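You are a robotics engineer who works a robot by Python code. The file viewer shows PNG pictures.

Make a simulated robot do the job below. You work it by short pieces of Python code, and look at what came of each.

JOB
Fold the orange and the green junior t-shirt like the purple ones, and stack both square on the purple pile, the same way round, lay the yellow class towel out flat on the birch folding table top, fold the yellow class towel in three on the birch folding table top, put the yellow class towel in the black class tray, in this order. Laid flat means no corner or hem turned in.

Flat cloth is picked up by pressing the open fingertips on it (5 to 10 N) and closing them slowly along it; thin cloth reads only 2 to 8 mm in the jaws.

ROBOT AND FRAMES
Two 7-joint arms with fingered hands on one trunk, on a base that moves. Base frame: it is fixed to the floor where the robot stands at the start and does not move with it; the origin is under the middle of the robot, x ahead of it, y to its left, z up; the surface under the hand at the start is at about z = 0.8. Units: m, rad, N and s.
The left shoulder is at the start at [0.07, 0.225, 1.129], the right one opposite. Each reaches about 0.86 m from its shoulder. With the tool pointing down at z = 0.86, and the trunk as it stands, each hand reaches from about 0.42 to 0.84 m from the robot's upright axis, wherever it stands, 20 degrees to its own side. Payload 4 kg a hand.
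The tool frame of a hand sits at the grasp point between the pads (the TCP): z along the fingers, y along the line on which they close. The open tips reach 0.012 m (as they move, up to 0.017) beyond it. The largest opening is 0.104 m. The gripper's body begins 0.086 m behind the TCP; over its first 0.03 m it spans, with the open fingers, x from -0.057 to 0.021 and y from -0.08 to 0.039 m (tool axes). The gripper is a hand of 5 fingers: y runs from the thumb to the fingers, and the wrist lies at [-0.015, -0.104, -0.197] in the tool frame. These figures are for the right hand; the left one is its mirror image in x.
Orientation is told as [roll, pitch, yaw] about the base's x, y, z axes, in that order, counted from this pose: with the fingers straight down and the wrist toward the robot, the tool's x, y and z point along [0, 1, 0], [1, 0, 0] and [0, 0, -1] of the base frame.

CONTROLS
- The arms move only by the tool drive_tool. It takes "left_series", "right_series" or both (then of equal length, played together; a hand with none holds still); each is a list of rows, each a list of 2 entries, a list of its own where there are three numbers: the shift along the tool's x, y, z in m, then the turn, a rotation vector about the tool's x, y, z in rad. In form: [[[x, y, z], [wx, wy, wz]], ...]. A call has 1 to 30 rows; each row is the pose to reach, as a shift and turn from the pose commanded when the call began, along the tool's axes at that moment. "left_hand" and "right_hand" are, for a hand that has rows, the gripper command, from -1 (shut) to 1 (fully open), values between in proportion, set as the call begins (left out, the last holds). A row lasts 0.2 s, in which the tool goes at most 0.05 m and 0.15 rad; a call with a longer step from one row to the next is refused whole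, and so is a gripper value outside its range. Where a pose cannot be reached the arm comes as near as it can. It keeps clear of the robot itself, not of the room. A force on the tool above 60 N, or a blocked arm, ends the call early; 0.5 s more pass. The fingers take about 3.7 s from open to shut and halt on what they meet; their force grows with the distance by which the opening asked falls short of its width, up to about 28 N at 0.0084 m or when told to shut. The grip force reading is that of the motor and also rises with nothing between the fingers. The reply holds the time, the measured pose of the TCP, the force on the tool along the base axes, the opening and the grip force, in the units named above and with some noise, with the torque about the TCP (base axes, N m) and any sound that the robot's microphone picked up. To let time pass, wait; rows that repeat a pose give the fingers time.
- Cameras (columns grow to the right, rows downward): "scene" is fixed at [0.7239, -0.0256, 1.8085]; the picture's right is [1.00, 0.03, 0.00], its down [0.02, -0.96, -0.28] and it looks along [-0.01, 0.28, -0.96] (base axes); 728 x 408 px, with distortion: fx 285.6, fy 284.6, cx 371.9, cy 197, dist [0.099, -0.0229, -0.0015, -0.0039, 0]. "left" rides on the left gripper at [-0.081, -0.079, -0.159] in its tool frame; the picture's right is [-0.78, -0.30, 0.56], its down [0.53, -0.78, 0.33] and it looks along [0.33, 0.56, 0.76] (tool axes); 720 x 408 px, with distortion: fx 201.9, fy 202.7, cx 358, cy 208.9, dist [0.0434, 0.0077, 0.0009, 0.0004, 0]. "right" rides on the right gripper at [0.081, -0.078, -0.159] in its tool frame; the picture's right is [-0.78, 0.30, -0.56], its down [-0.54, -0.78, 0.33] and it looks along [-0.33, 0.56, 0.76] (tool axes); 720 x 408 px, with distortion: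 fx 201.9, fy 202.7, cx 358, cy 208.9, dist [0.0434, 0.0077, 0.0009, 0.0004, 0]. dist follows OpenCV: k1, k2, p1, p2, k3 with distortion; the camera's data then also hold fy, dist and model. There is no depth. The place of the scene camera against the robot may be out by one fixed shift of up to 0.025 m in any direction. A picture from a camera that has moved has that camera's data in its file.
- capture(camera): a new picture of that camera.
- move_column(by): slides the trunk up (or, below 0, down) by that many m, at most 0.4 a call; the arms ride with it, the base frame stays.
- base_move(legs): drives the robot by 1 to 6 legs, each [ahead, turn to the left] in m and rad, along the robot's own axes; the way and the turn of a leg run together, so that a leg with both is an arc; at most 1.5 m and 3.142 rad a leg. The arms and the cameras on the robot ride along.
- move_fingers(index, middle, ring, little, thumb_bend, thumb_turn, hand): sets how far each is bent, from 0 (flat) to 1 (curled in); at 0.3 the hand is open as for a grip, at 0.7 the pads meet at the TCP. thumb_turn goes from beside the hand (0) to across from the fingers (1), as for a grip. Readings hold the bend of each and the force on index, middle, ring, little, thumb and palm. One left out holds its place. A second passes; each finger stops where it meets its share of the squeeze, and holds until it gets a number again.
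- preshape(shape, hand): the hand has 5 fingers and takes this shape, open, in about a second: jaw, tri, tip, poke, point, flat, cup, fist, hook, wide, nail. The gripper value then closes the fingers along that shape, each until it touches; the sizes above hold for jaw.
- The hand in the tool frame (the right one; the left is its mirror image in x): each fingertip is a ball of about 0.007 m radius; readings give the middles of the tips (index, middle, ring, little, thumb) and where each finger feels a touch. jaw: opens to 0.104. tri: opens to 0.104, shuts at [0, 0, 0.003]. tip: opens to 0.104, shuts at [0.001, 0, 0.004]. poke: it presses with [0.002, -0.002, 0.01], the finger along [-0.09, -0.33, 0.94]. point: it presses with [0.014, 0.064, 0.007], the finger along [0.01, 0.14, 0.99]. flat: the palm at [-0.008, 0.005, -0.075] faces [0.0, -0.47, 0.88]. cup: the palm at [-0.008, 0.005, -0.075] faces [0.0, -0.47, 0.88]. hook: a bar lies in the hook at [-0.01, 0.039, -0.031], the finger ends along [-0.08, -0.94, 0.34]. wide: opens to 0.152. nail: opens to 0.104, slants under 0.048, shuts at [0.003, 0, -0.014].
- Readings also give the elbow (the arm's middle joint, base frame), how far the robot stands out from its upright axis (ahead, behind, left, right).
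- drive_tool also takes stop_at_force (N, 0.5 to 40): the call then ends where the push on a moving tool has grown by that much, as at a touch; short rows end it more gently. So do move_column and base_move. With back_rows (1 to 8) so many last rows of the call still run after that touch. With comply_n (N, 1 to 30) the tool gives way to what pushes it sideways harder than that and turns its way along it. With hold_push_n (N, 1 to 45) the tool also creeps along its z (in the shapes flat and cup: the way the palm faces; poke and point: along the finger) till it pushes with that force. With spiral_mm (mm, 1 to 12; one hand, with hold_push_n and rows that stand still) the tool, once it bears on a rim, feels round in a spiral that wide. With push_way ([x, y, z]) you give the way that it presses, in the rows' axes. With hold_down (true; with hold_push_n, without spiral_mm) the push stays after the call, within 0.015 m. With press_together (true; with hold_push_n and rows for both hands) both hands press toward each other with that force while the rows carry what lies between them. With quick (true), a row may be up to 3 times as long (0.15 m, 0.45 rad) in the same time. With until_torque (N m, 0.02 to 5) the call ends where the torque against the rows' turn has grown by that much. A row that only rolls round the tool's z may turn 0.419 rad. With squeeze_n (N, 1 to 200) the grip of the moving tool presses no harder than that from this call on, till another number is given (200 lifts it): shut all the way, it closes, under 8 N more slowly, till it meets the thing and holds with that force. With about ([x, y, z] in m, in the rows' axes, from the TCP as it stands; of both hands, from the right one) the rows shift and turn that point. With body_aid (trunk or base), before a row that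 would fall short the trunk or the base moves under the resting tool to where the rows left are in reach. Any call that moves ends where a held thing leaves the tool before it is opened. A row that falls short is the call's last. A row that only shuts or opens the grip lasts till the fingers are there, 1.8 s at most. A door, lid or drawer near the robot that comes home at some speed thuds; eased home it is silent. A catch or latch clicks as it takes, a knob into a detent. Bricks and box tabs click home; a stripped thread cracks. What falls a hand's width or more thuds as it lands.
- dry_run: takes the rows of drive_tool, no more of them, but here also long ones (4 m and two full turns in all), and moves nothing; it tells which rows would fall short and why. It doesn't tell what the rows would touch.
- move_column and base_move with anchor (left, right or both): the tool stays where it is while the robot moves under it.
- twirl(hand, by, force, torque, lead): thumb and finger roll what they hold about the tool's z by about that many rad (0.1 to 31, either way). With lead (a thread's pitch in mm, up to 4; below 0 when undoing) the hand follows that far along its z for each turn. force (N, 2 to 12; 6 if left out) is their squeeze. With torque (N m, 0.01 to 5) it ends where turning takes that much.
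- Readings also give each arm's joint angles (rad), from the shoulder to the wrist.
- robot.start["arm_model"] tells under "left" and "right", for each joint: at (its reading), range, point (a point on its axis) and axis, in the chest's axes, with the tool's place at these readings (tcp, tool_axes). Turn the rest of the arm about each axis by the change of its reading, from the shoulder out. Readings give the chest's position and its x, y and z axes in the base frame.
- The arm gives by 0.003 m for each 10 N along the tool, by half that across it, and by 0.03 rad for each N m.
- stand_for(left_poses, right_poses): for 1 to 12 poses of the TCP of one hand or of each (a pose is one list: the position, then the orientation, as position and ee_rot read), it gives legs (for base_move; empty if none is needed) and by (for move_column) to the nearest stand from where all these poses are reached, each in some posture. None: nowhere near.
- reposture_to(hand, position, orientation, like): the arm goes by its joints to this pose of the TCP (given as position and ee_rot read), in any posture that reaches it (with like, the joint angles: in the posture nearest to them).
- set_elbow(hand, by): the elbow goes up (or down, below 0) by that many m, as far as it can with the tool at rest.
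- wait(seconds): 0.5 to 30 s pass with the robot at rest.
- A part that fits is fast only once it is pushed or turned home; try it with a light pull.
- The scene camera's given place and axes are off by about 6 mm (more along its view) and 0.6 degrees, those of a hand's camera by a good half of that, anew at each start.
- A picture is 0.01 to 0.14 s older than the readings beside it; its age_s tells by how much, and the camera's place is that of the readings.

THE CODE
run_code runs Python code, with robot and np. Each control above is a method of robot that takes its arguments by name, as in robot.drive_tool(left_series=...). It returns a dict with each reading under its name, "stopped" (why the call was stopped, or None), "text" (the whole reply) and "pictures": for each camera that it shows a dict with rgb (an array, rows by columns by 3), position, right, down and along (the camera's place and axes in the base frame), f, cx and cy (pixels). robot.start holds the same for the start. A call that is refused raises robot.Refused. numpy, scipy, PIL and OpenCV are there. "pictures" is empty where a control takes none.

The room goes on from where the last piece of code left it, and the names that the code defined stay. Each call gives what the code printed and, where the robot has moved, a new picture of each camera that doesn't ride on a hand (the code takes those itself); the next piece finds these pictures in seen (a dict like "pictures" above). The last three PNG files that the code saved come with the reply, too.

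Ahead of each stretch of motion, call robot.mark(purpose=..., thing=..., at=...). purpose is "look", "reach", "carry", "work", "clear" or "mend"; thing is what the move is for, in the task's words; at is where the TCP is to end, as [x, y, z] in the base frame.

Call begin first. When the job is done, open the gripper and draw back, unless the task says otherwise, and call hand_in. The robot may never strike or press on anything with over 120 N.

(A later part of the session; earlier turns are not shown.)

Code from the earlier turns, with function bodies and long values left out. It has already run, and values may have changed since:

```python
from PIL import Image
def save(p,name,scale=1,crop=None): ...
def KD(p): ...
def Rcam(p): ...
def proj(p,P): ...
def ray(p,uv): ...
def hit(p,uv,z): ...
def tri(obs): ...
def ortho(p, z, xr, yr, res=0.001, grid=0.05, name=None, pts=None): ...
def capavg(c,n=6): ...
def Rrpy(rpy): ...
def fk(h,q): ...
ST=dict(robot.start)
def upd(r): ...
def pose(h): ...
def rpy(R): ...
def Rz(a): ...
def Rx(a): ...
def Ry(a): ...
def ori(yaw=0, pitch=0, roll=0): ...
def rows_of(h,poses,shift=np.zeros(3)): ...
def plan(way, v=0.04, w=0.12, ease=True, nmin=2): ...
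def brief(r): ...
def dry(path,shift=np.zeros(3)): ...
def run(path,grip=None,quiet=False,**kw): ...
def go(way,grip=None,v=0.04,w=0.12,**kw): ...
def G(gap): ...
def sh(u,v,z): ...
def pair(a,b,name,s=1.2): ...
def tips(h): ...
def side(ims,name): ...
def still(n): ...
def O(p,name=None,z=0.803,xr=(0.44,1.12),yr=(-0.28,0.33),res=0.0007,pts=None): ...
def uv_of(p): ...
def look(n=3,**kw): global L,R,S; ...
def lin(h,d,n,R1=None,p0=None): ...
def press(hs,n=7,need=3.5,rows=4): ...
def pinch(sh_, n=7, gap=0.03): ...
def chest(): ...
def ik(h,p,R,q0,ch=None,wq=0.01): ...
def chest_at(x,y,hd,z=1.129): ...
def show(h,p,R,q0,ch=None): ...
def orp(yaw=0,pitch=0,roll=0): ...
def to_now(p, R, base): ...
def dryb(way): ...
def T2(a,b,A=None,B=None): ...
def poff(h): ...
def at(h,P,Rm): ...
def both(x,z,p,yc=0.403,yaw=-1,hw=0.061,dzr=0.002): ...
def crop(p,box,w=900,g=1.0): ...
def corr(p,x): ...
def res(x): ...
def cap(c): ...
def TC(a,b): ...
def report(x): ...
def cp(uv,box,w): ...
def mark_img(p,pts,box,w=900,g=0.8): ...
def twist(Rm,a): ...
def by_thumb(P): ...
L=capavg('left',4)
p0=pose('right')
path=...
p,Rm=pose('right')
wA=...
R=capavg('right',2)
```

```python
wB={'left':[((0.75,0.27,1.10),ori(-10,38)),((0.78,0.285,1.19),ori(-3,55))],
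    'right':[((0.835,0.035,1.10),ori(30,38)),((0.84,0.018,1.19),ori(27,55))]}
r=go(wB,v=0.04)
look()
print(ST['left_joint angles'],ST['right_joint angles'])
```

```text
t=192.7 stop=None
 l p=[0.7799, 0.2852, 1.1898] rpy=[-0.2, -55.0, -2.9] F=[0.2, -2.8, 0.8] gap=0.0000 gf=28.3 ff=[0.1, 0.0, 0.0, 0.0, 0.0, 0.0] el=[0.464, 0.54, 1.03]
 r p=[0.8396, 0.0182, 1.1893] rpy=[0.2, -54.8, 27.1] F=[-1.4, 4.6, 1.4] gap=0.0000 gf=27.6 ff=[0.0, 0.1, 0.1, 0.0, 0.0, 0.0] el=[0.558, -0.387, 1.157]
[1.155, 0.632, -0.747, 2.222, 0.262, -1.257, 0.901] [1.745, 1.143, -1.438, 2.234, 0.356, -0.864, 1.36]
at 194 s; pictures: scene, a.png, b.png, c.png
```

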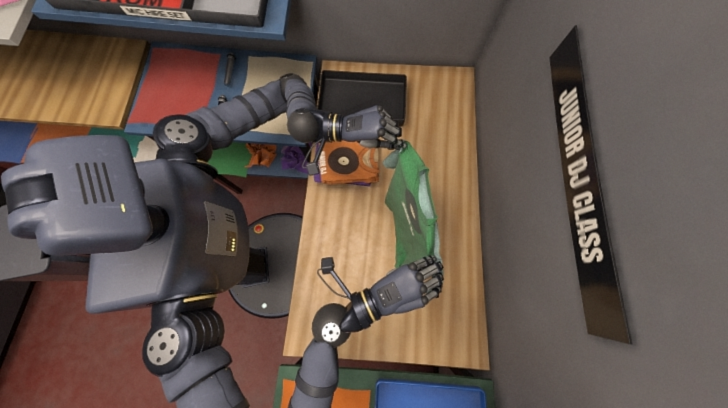

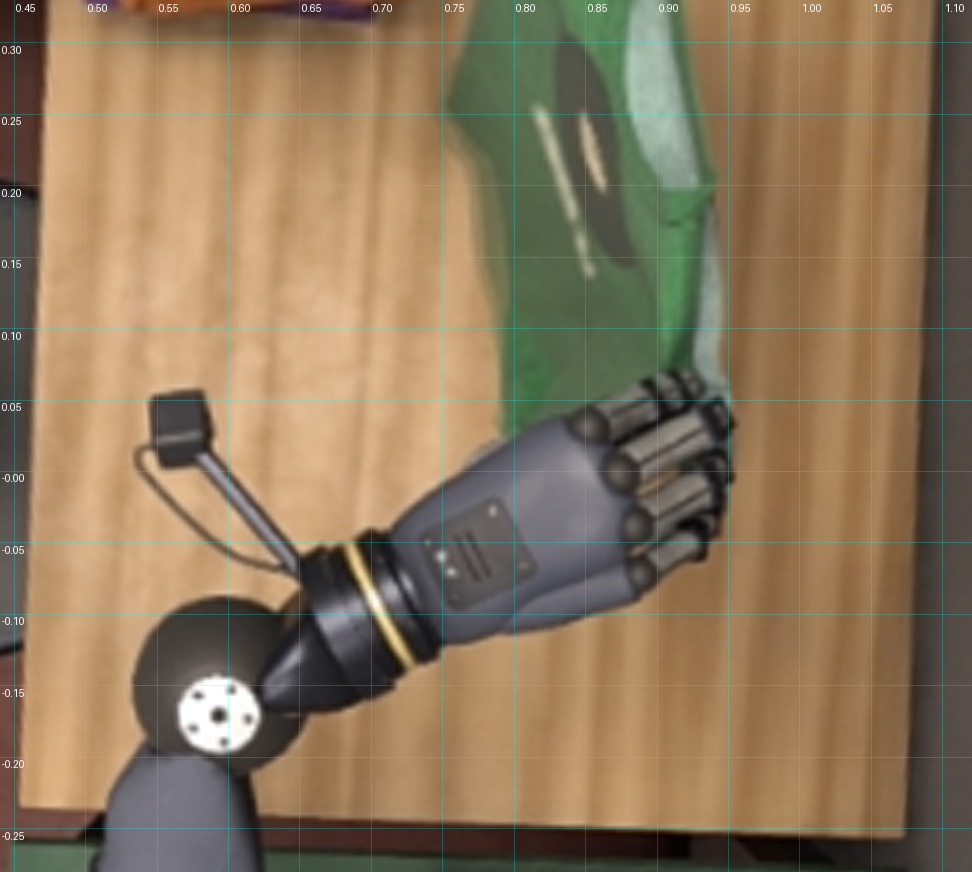

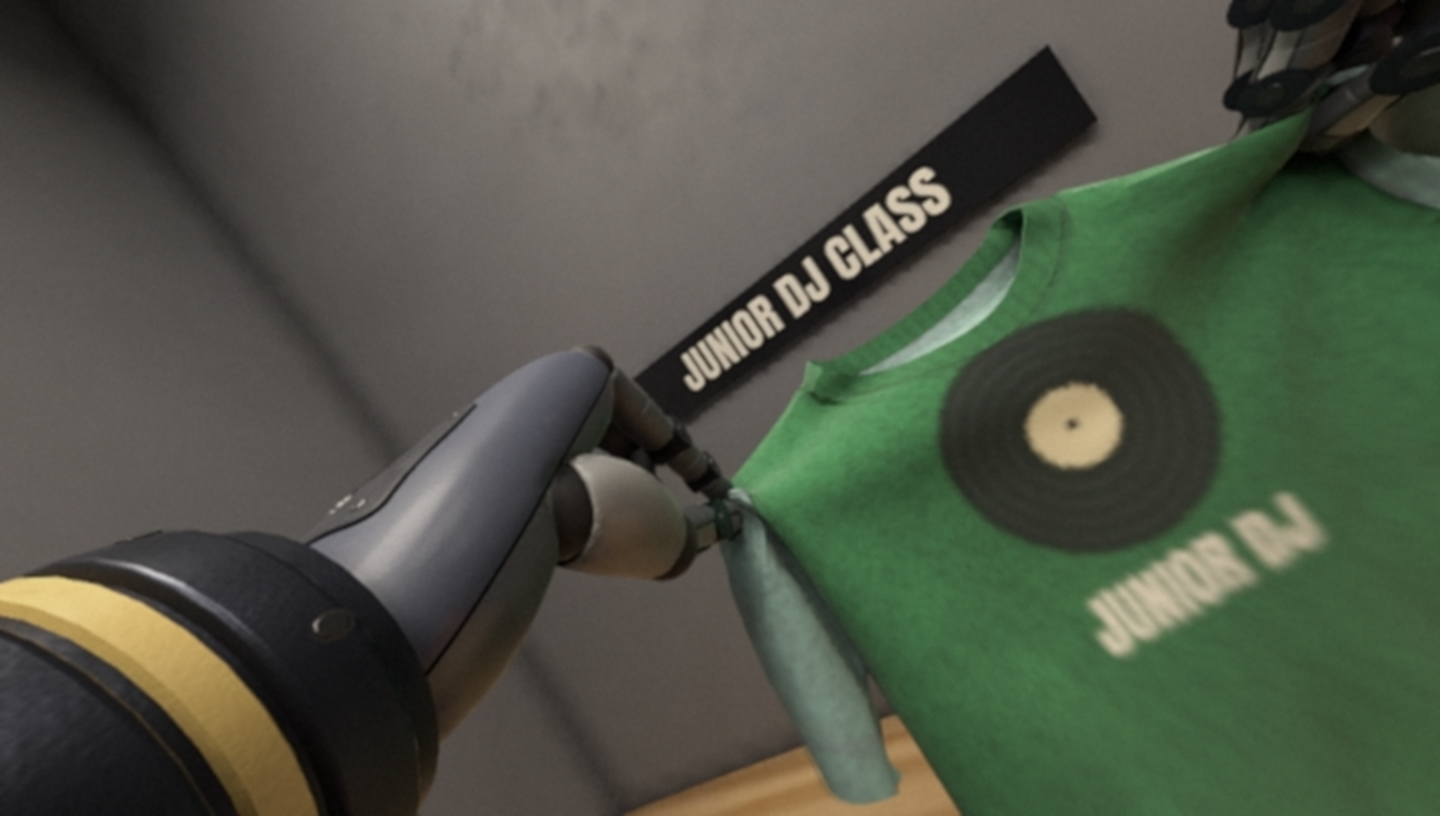

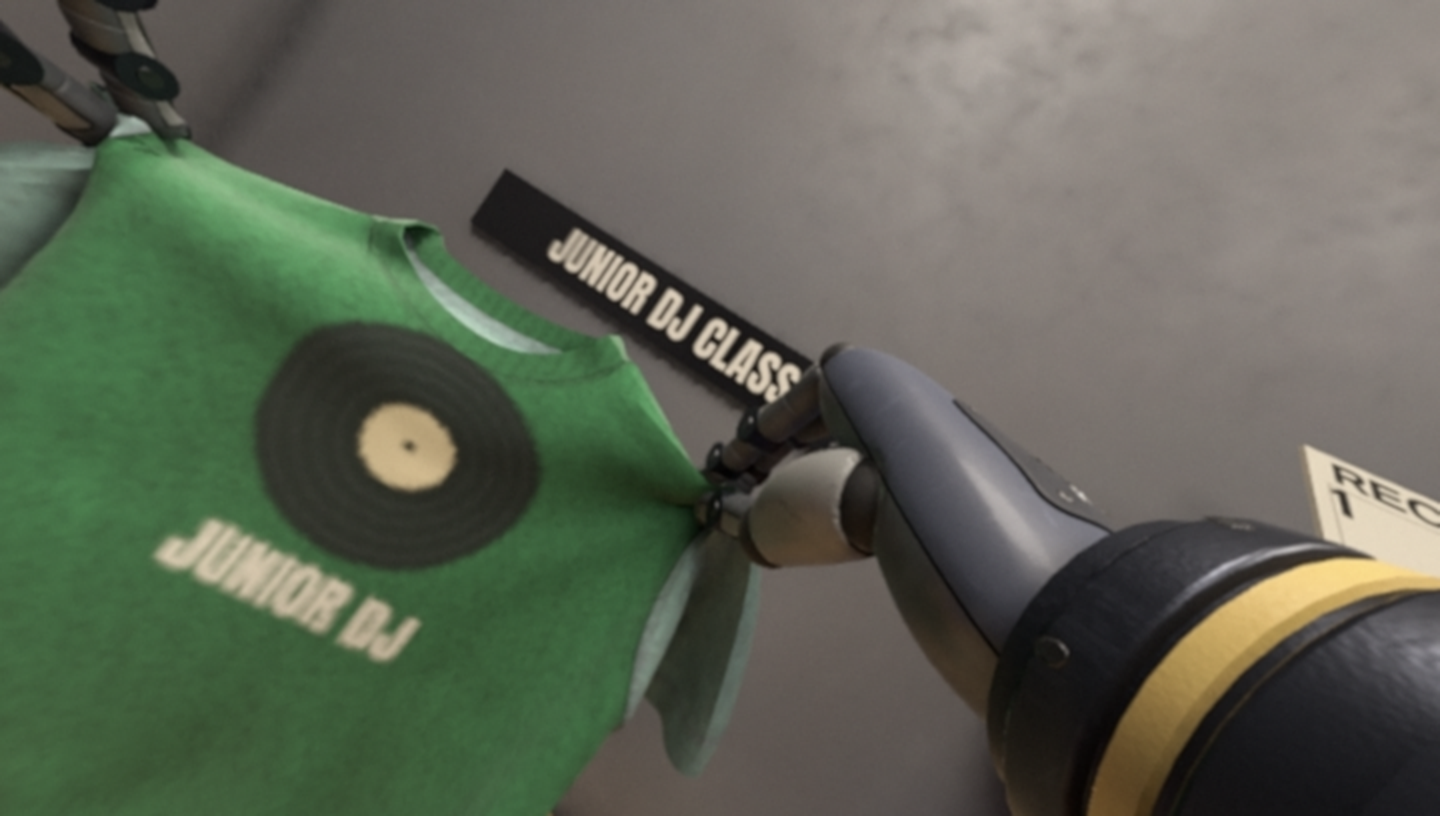

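```python
robot.mark(purpose='carry',thing='green junior t-shirt',at=[0.70,-0.11,1.27])
wB={'left':[((0.795,0.284,1.27),ori(-3,62))],
    'right':[((0.851,0.023,1.27),ori(27,62))]}
r=go(wB,v=0.04)
r=upd(robot.base_move(legs=[[-0.135,-0.213]]));brief(r)
print(r['text'][:600])
look()
```

```text
t=195.4 stop=None
 l p=[0.7957, 0.2838, 1.2703] rpy=[0.1, -62.2, -3.3] F=[0.0, -0.7, 0.9] gap=0.0000 gf=28.0 ff=[0.0, 0.1, 0.1, 0.0, 0.0, 0.1] el=[0.488, 0.528, 1.064]
 r p=[0.8514, 0.0227, 1.2701] rpy=[-0.1, -62.1, 26.9] F=[-1.6, 4.9, 0.5] gap=0.0000 gf=27.7 ff=[0.1, 0.1, 0.0, 0.0, 0.0, 0.1] el=[0.571, -0.374, 1.174]
t=197.2 stop=None
 l p=[0.6879, 0.1457, 1.2702] rpy=[0.1, -62.3, -15.4] F=[-0.1, -0.8, 1.7] gap=0.0000 gf=28.3 ff=[0.0, 0.0, 0.1, 0.1, 0.0, 0.0] el=[0.439, 0.449, 1.063]
 r p=[0.6879, -0.1211, 1.2704] rpy=[-0.1, -62.2, 14.9] F=[1.4, 4.8, 3.1] gap=0.0000 gf=27.5 ff=[0.0, 0.0, 0.0, 0.0, 0.0, 0.0] el=[0.333, -0.45, 1.174]
time_s: 197.2
left_position: [0.6879, 0.1457, 1.2702]
left_ee_rot: [0.002, -1.087, -0.269]
left_wrist_force: [-0.1, -0.8, 1.7]
left_wrist_torque: [0.06, 0.42, 0.0]
left_finger_gap: 0.0
left_finger_force: 28.3
left_shape: tip
left_bend: [0.69, 1.0, 1.0, 1.0, 0.7, 1.0]
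left_finger forces: [0.0, 0.0, 0.1, 0.1, 0.0, 0.0]
left_fingertips: [[-0.0013, 0.0037, 0.004], [0.009, -0.0035, -0.0577], [0.0249, -0.0037, -0.066], [0.0364, -0.0047, -0.0714], [-0.0003, -0.0102, 0.0038]]
left_joint angles: [1.285, 0.571, -0.717, 2.112, 0.265, -1.204, 0.864]
left_elbow: [0.439, 0.449, 1.063]
right_position: [0.687
at 198 s; pictures: scene, a.png, b.png, c.png
```

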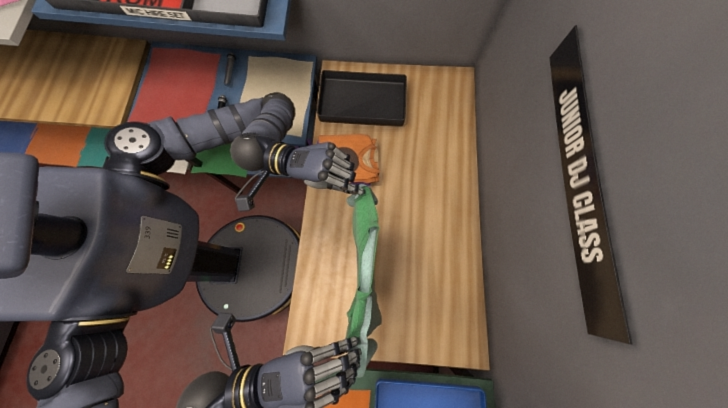

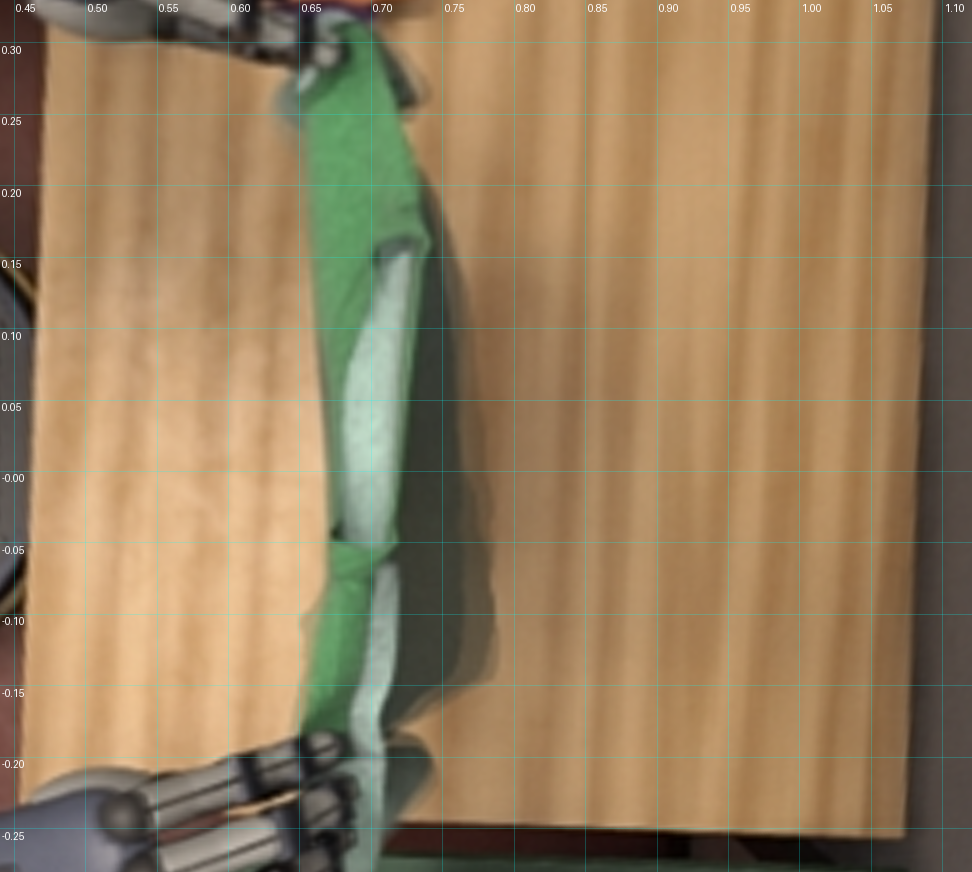

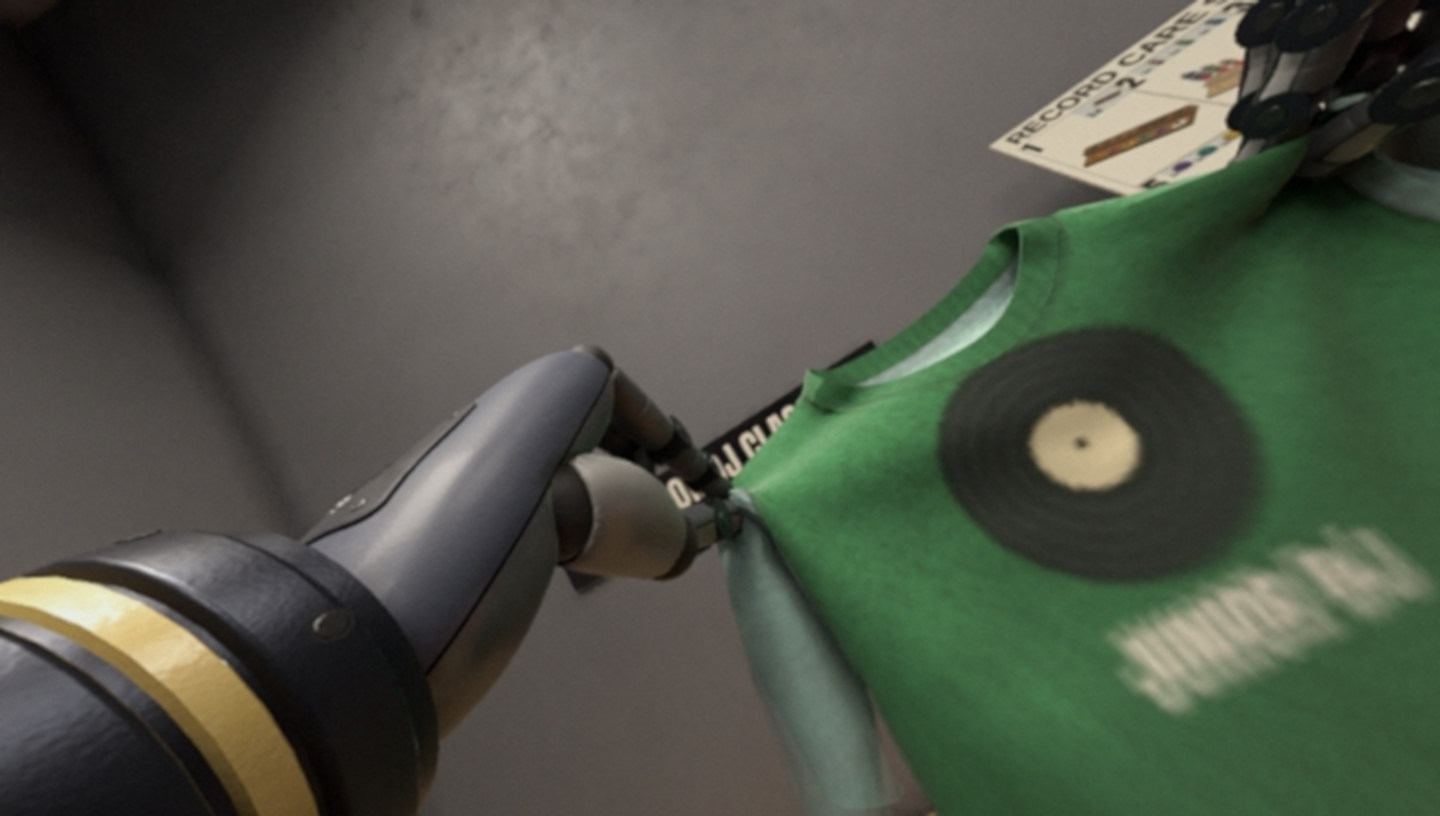

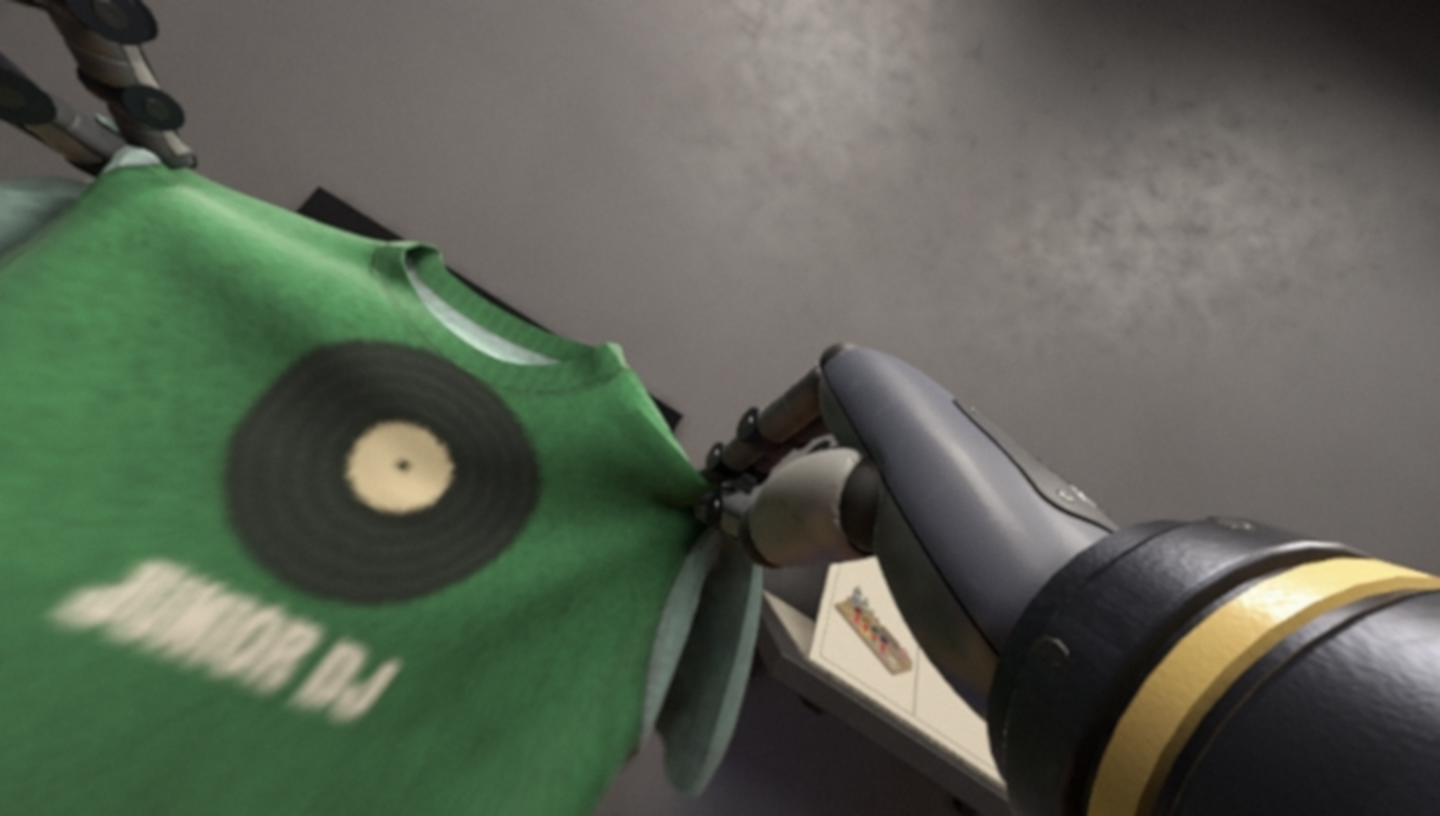

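```python
def sh2(x,z,p,yc=0.03,hw=0.134,yw=15,dx=0.0):
    return ((x,yc+hw,z),ori(-yw,p)),((x+dx,yc-hw,z),ori(yw,p))
def mk(lst):
    return {'left':[a for a,b in lst],'right':[b for a,b in lst]}
w1=mk([sh2(0.85,1.275,62,0.025),sh2(0.97,1.255,62)])
w2=mk([sh2(0.90,1.19,56),sh2(0.81,1.11,50,yw=17),sh2(0.69,0.98,42,yw=22,dx=0.005),sh2(0.595,0.88,35,yw=27,dx=0.01),sh2(0.545,0.832,30,yw=30,dx=0.01)])
pp={h:[(np.array(p),R_) for p,R_ in w1[h]+w2[h]] for h in w1}
print(dry(pp))
```

```text
every row is in reach
left fingertips at the last pose, as now bent (base frame): [[0.549, 0.16, 0.83], [0.523, 0.188, 0.88], [0.527, 0.204, 0.887], [0.53, 0.216, 0.89], [0.54, 0.168, 0.823]]
right fingertips at the last pose, as now bent (base frame): [[0.559, -0.095, 0.83], [0.566, -0.109, 0.831], [0.57, -0.127, 0.831], [0.573, -0.142, 0.843], [0.552, -0.107, 0.826]]
at 201 s; pictures: scene
```

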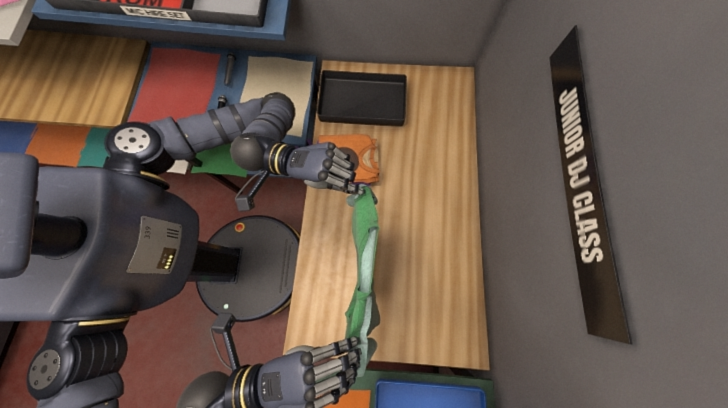

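```python
robot.mark(purpose='carry',thing='green junior t-shirt',at=[0.545,0.164,0.832])
r=go(w1,v=0.035,quiet=True)
r=go({h:w2[h][:4] for h in w2},v=0.035)
look()
```

```text
t=208.1 stop=None
 l p=[0.5943, 0.1649, 0.8805] rpy=[0.1, -35.1, -27.3] F=[-0.3, 0.3, 1.5] gap=0.0000 gf=28.0 ff=[0.0, 0.0, 0.0, 0.1, 0.0, 0.0] el=[0.265, 0.533, 0.942]
 r p=[0.6044, -0.1042, 0.8804] rpy=[0.3, -35.4, 26.8] F=[0.3, 3.2, 2.8] gap=0.0000 gf=27.9 ff=[0.0, 0.1, 0.1, 0.1, 0.0, 0.0] el=[0.282, -0.469, 1.055]
at 209 s; pictures: scene, a.png, b.png, c.png
```

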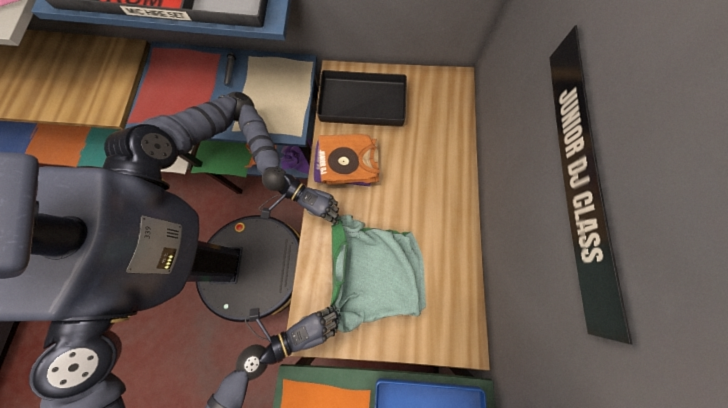

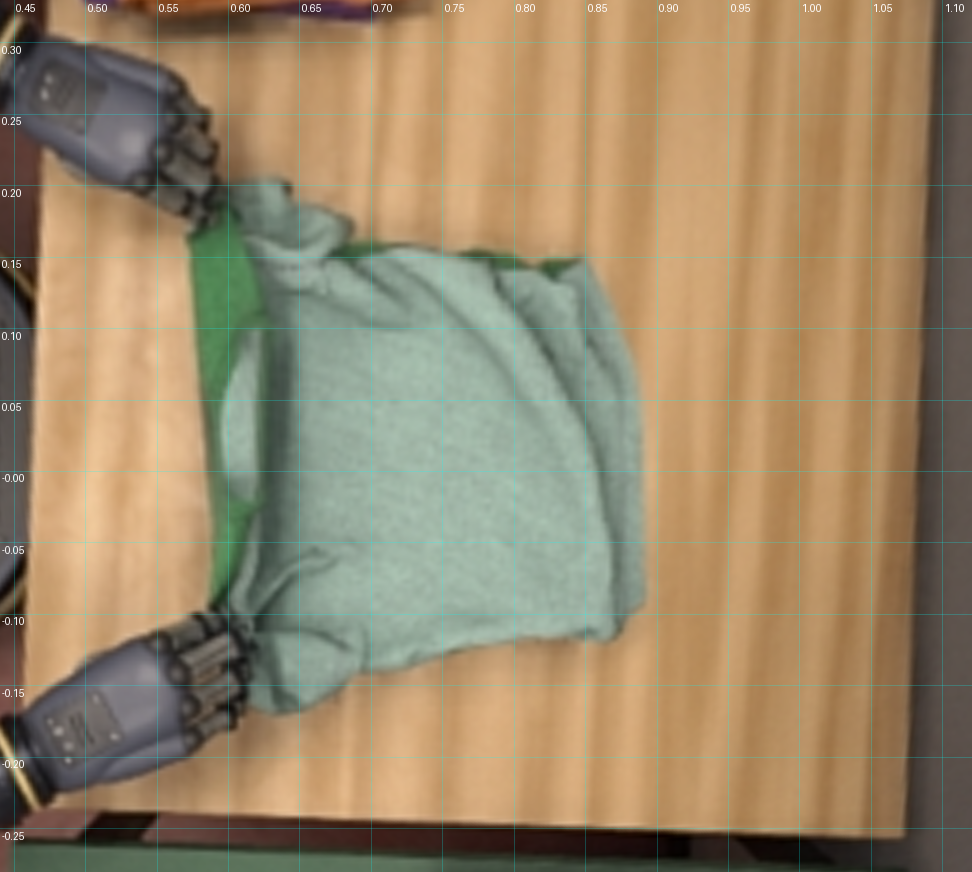

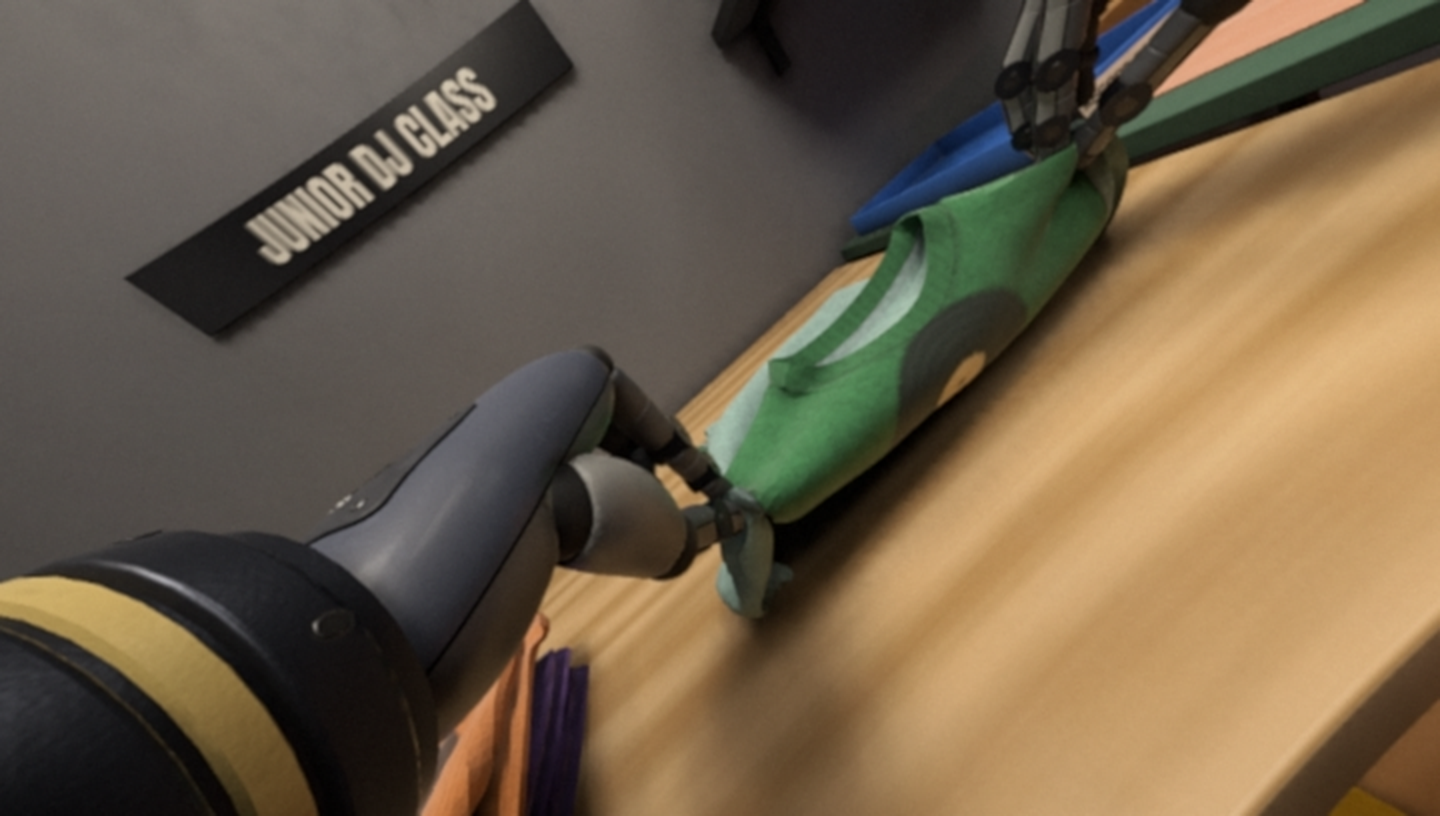

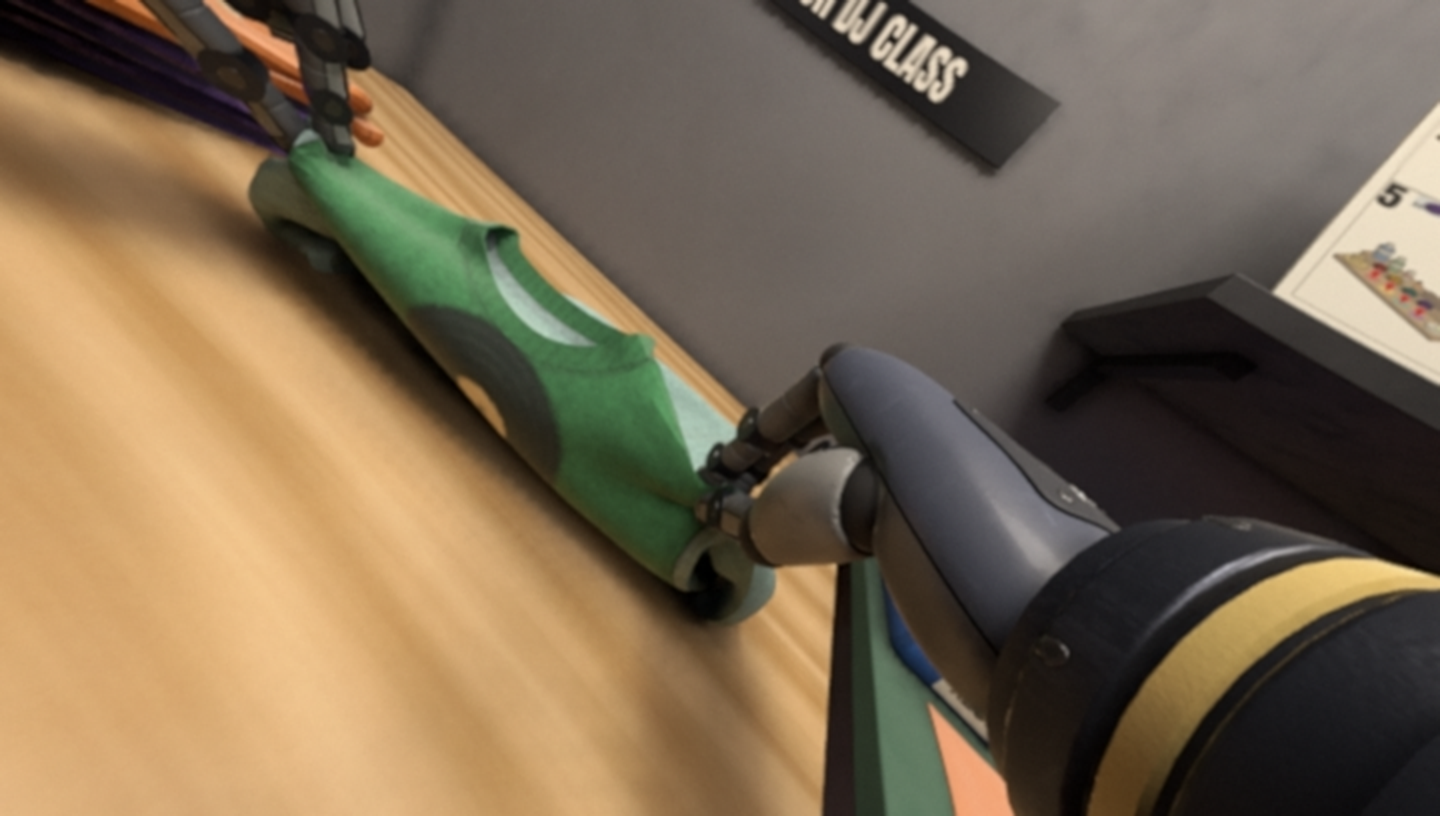

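```python
S=capavg('scene',10)
O(S,'a.png',0.81,(0.55,0.95),(-0.2,0.24),0.0004)
crop(L,(330,100,560,330),1000,0.8).save('b.png')
crop(R,(100,50,420,330),1000,0.8).save('c.png')
```

```text
at 210 s; pictures: a.png, b.png, c.png
```

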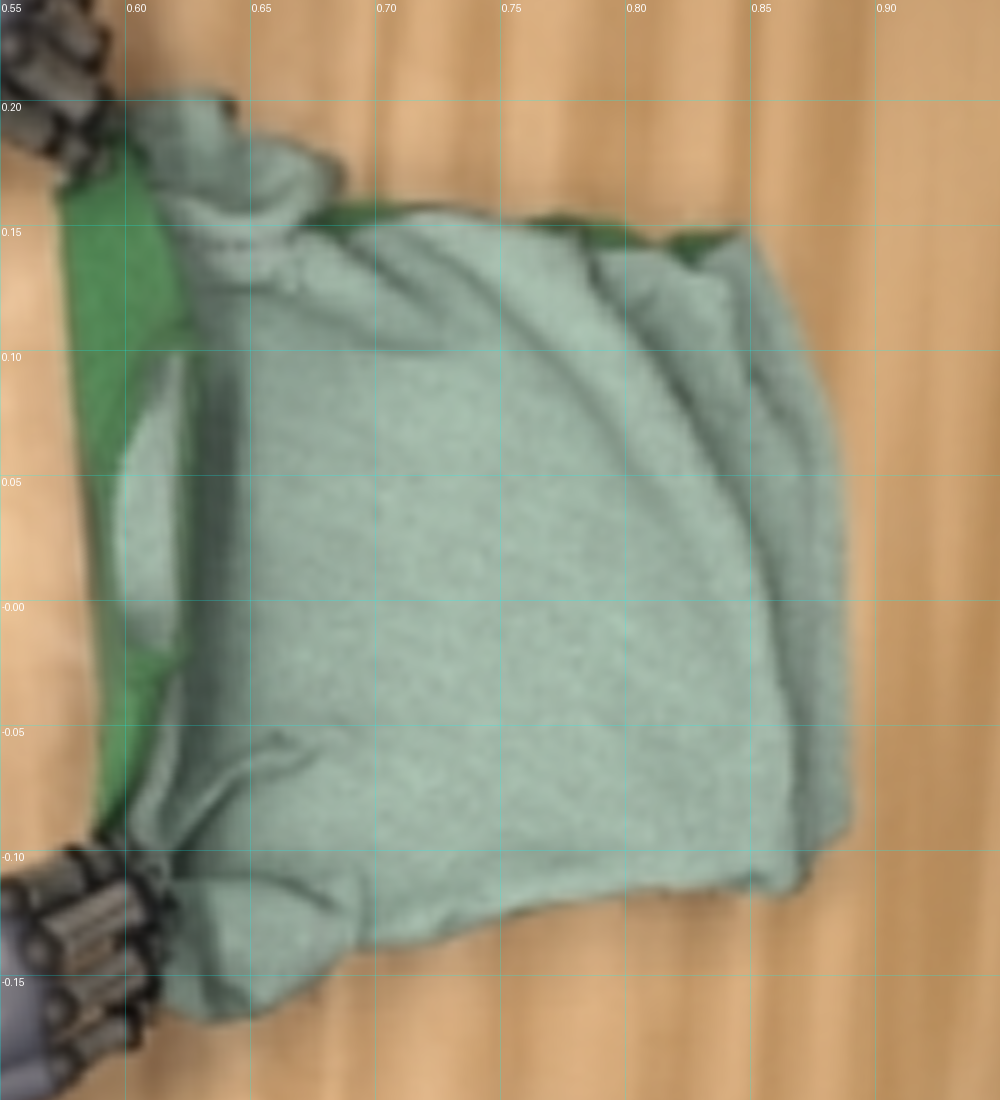

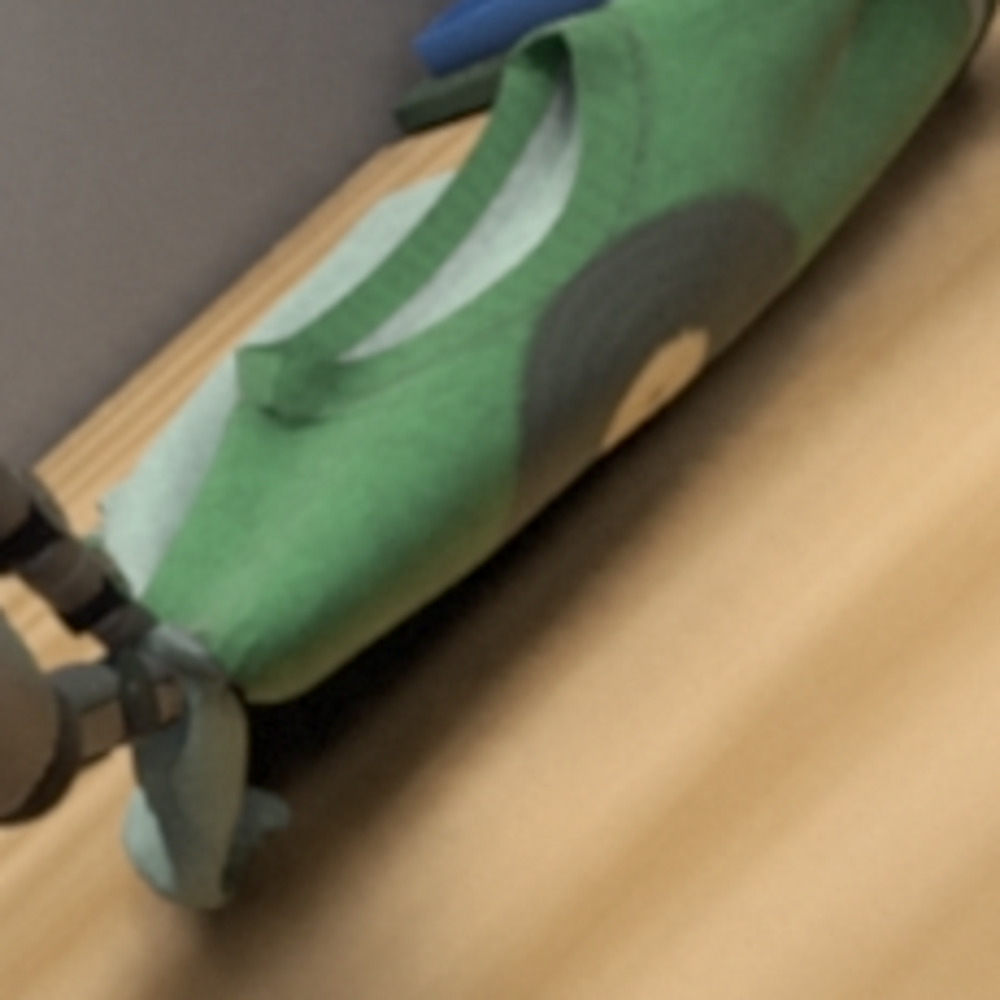

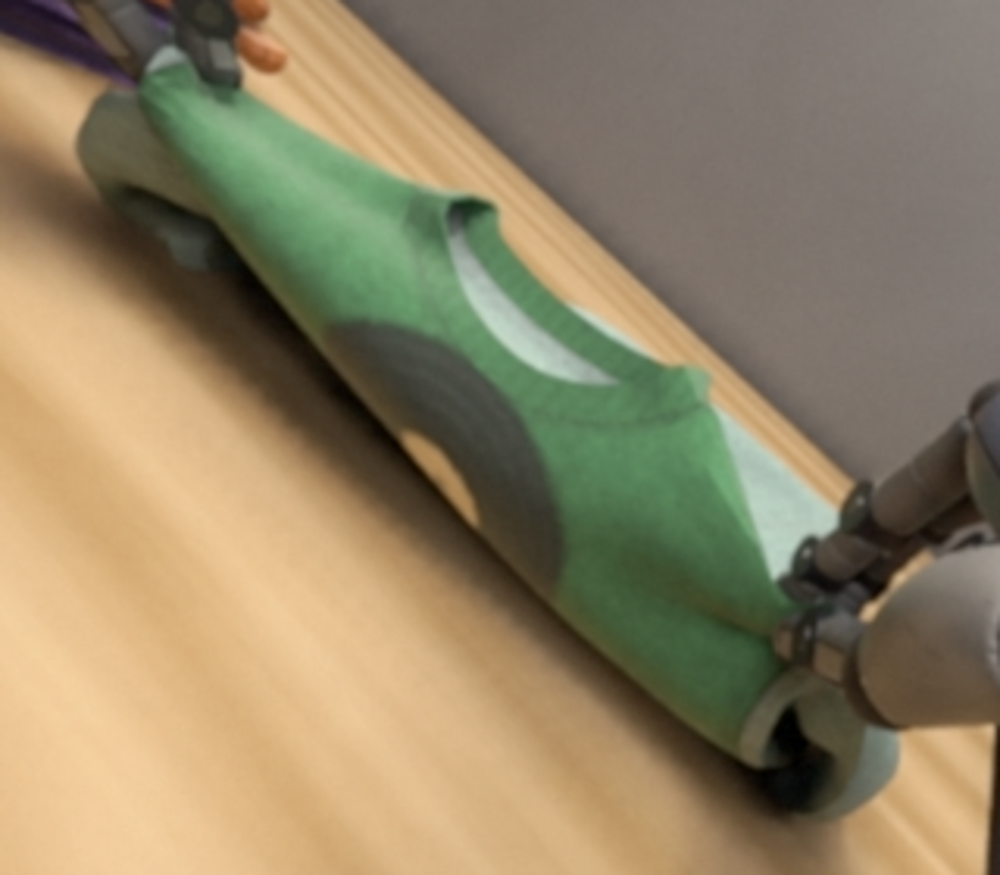

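```python
from PIL import ImageDraw
def simchain(rows,start,Lc=0.41,N=16,mu=0.4,drag=0.5,wn=9.,kb=0.02,T_extra=0.8,init=None):
    dt=0.002;l=Lc/N
    P=np.array([[start[0],start[1]-l*i] for i in range(N+1)]) if init is None else init.copy()
    V=np.zeros_like(P)
    pts=np.vstack([start,rows]);tt=np.arange(len(pts))*0.2
    h=np.array(start,float);hv=np.zeros(2);out=[]
    for k in range(int((tt[-1]+T_extra)/dt)):
        t=k*dt;ta=np.floor(t/0.1)*0.1+0.05
        aim=np.array([np.interp(ta,tt,pts[:,0]),np.interp(ta,tt,pts[:,1])])
        hv+=dt*(wn*wn*(aim-h)-2*wn*hv);h=h+hv*dt
        tg=np.gradient(P,axis=0);tg/=np.linalg.norm(tg,axis=1)[:,None];nn=np.c_[-tg[:,1],tg[:,0]]
        vn=(V*nn).sum(1)
        V=V+dt*(np.array([0,-9.81])-drag*(vn*(0.5+np.abs(vn)*3))[:,None]*nn)
        Q=P+V*dt;Q0=Q.copy();Q[0]=h
        for it in range(12):
            for s in (0,1):
                i=np.arange(s,N,2);d=Q[i+1]-Q[i];n=np.linalg.norm(d,axis=1)[:,None];c=(n-l)*d/n
                wa=np.where(i==0,0,0.5)[:,None];Q[i]+=wa*c;Q[i+1]-=(1-wa)*c
        b=Q[:-2]+Q[2:]-2*Q[1:-1];Q[1:-1]+=kb*b*0.1;Q[2:]-=kb*b*0.05;Q[1:-2]-=kb*b[1:]*0.05
        pen=np.maximum(0.803-Q[:,1],0);Q[:,1]+=pen
        dx=Q[:,0]-P[:,0];Q[:,0]-=np.sign(dx)*np.minimum(np.abs(dx),mu*pen)
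        Q[:,0]=np.minimum(Q[:,0],1.09)
        V=(Q-P)/dt;P=Q
        if k%50==0: out.append(P.copy())
    out.append(P.copy());return out
def drawsim(outs,name):
    im=Image.new('RGB',(700*2,560*((len(outs)+1)//2)),'white');d=ImageDraw.Draw(im)
    for j,o in enumerate(outs):
        ox,oy=700*(j%2),560*(j//2)
        f=lambda p:(ox+(p[0]-0.42)*1000,oy+(1.34-p[1])*1000)
        d.line([f((0.46,0.8)),f((1.09,0.8)),f((1.09,1.3))],fill='brown')
        for k,P in enumerate(o):
            c=int(255*k/len(o));d.line([f(p) for p in P],fill=(c,0,255-c),width=3 if k==len(o)-1 else 1)
    im.save(name)
st=(0.66,1.26)
A=[(0.74,1.27),(0.84,1.27),(0.93,1.25),(0.85,1.17),(0.76,1.07),(0.685,0.98),(0.63,0.915),(0.595,0.875),(0.57,0.85),(0.555,0.836),(0.545,0.832)]
B=[(0.76,1.27),(0.88,1.27),(0.96,1.24),(0.85,1.14),(0.75,1.04),(0.675,0.96),(0.625,0.905),(0.595,0.872),(0.57,0.85),(0.555,0.836),(0.545,0.832)]
outs=[simchain(np.array(r_),st,drag=dg) for r_ in (A,B) for dg in (0.1,1.5)]
drawsim(outs,'a.png')
for o in outs: print(np.round(o[-1][-1],3))
```

```text
[0.899 0.803]
[0.847 0.803]
[0.89  0.803]
[0.847 0.803]
at 210 s; pictures: a.png
```

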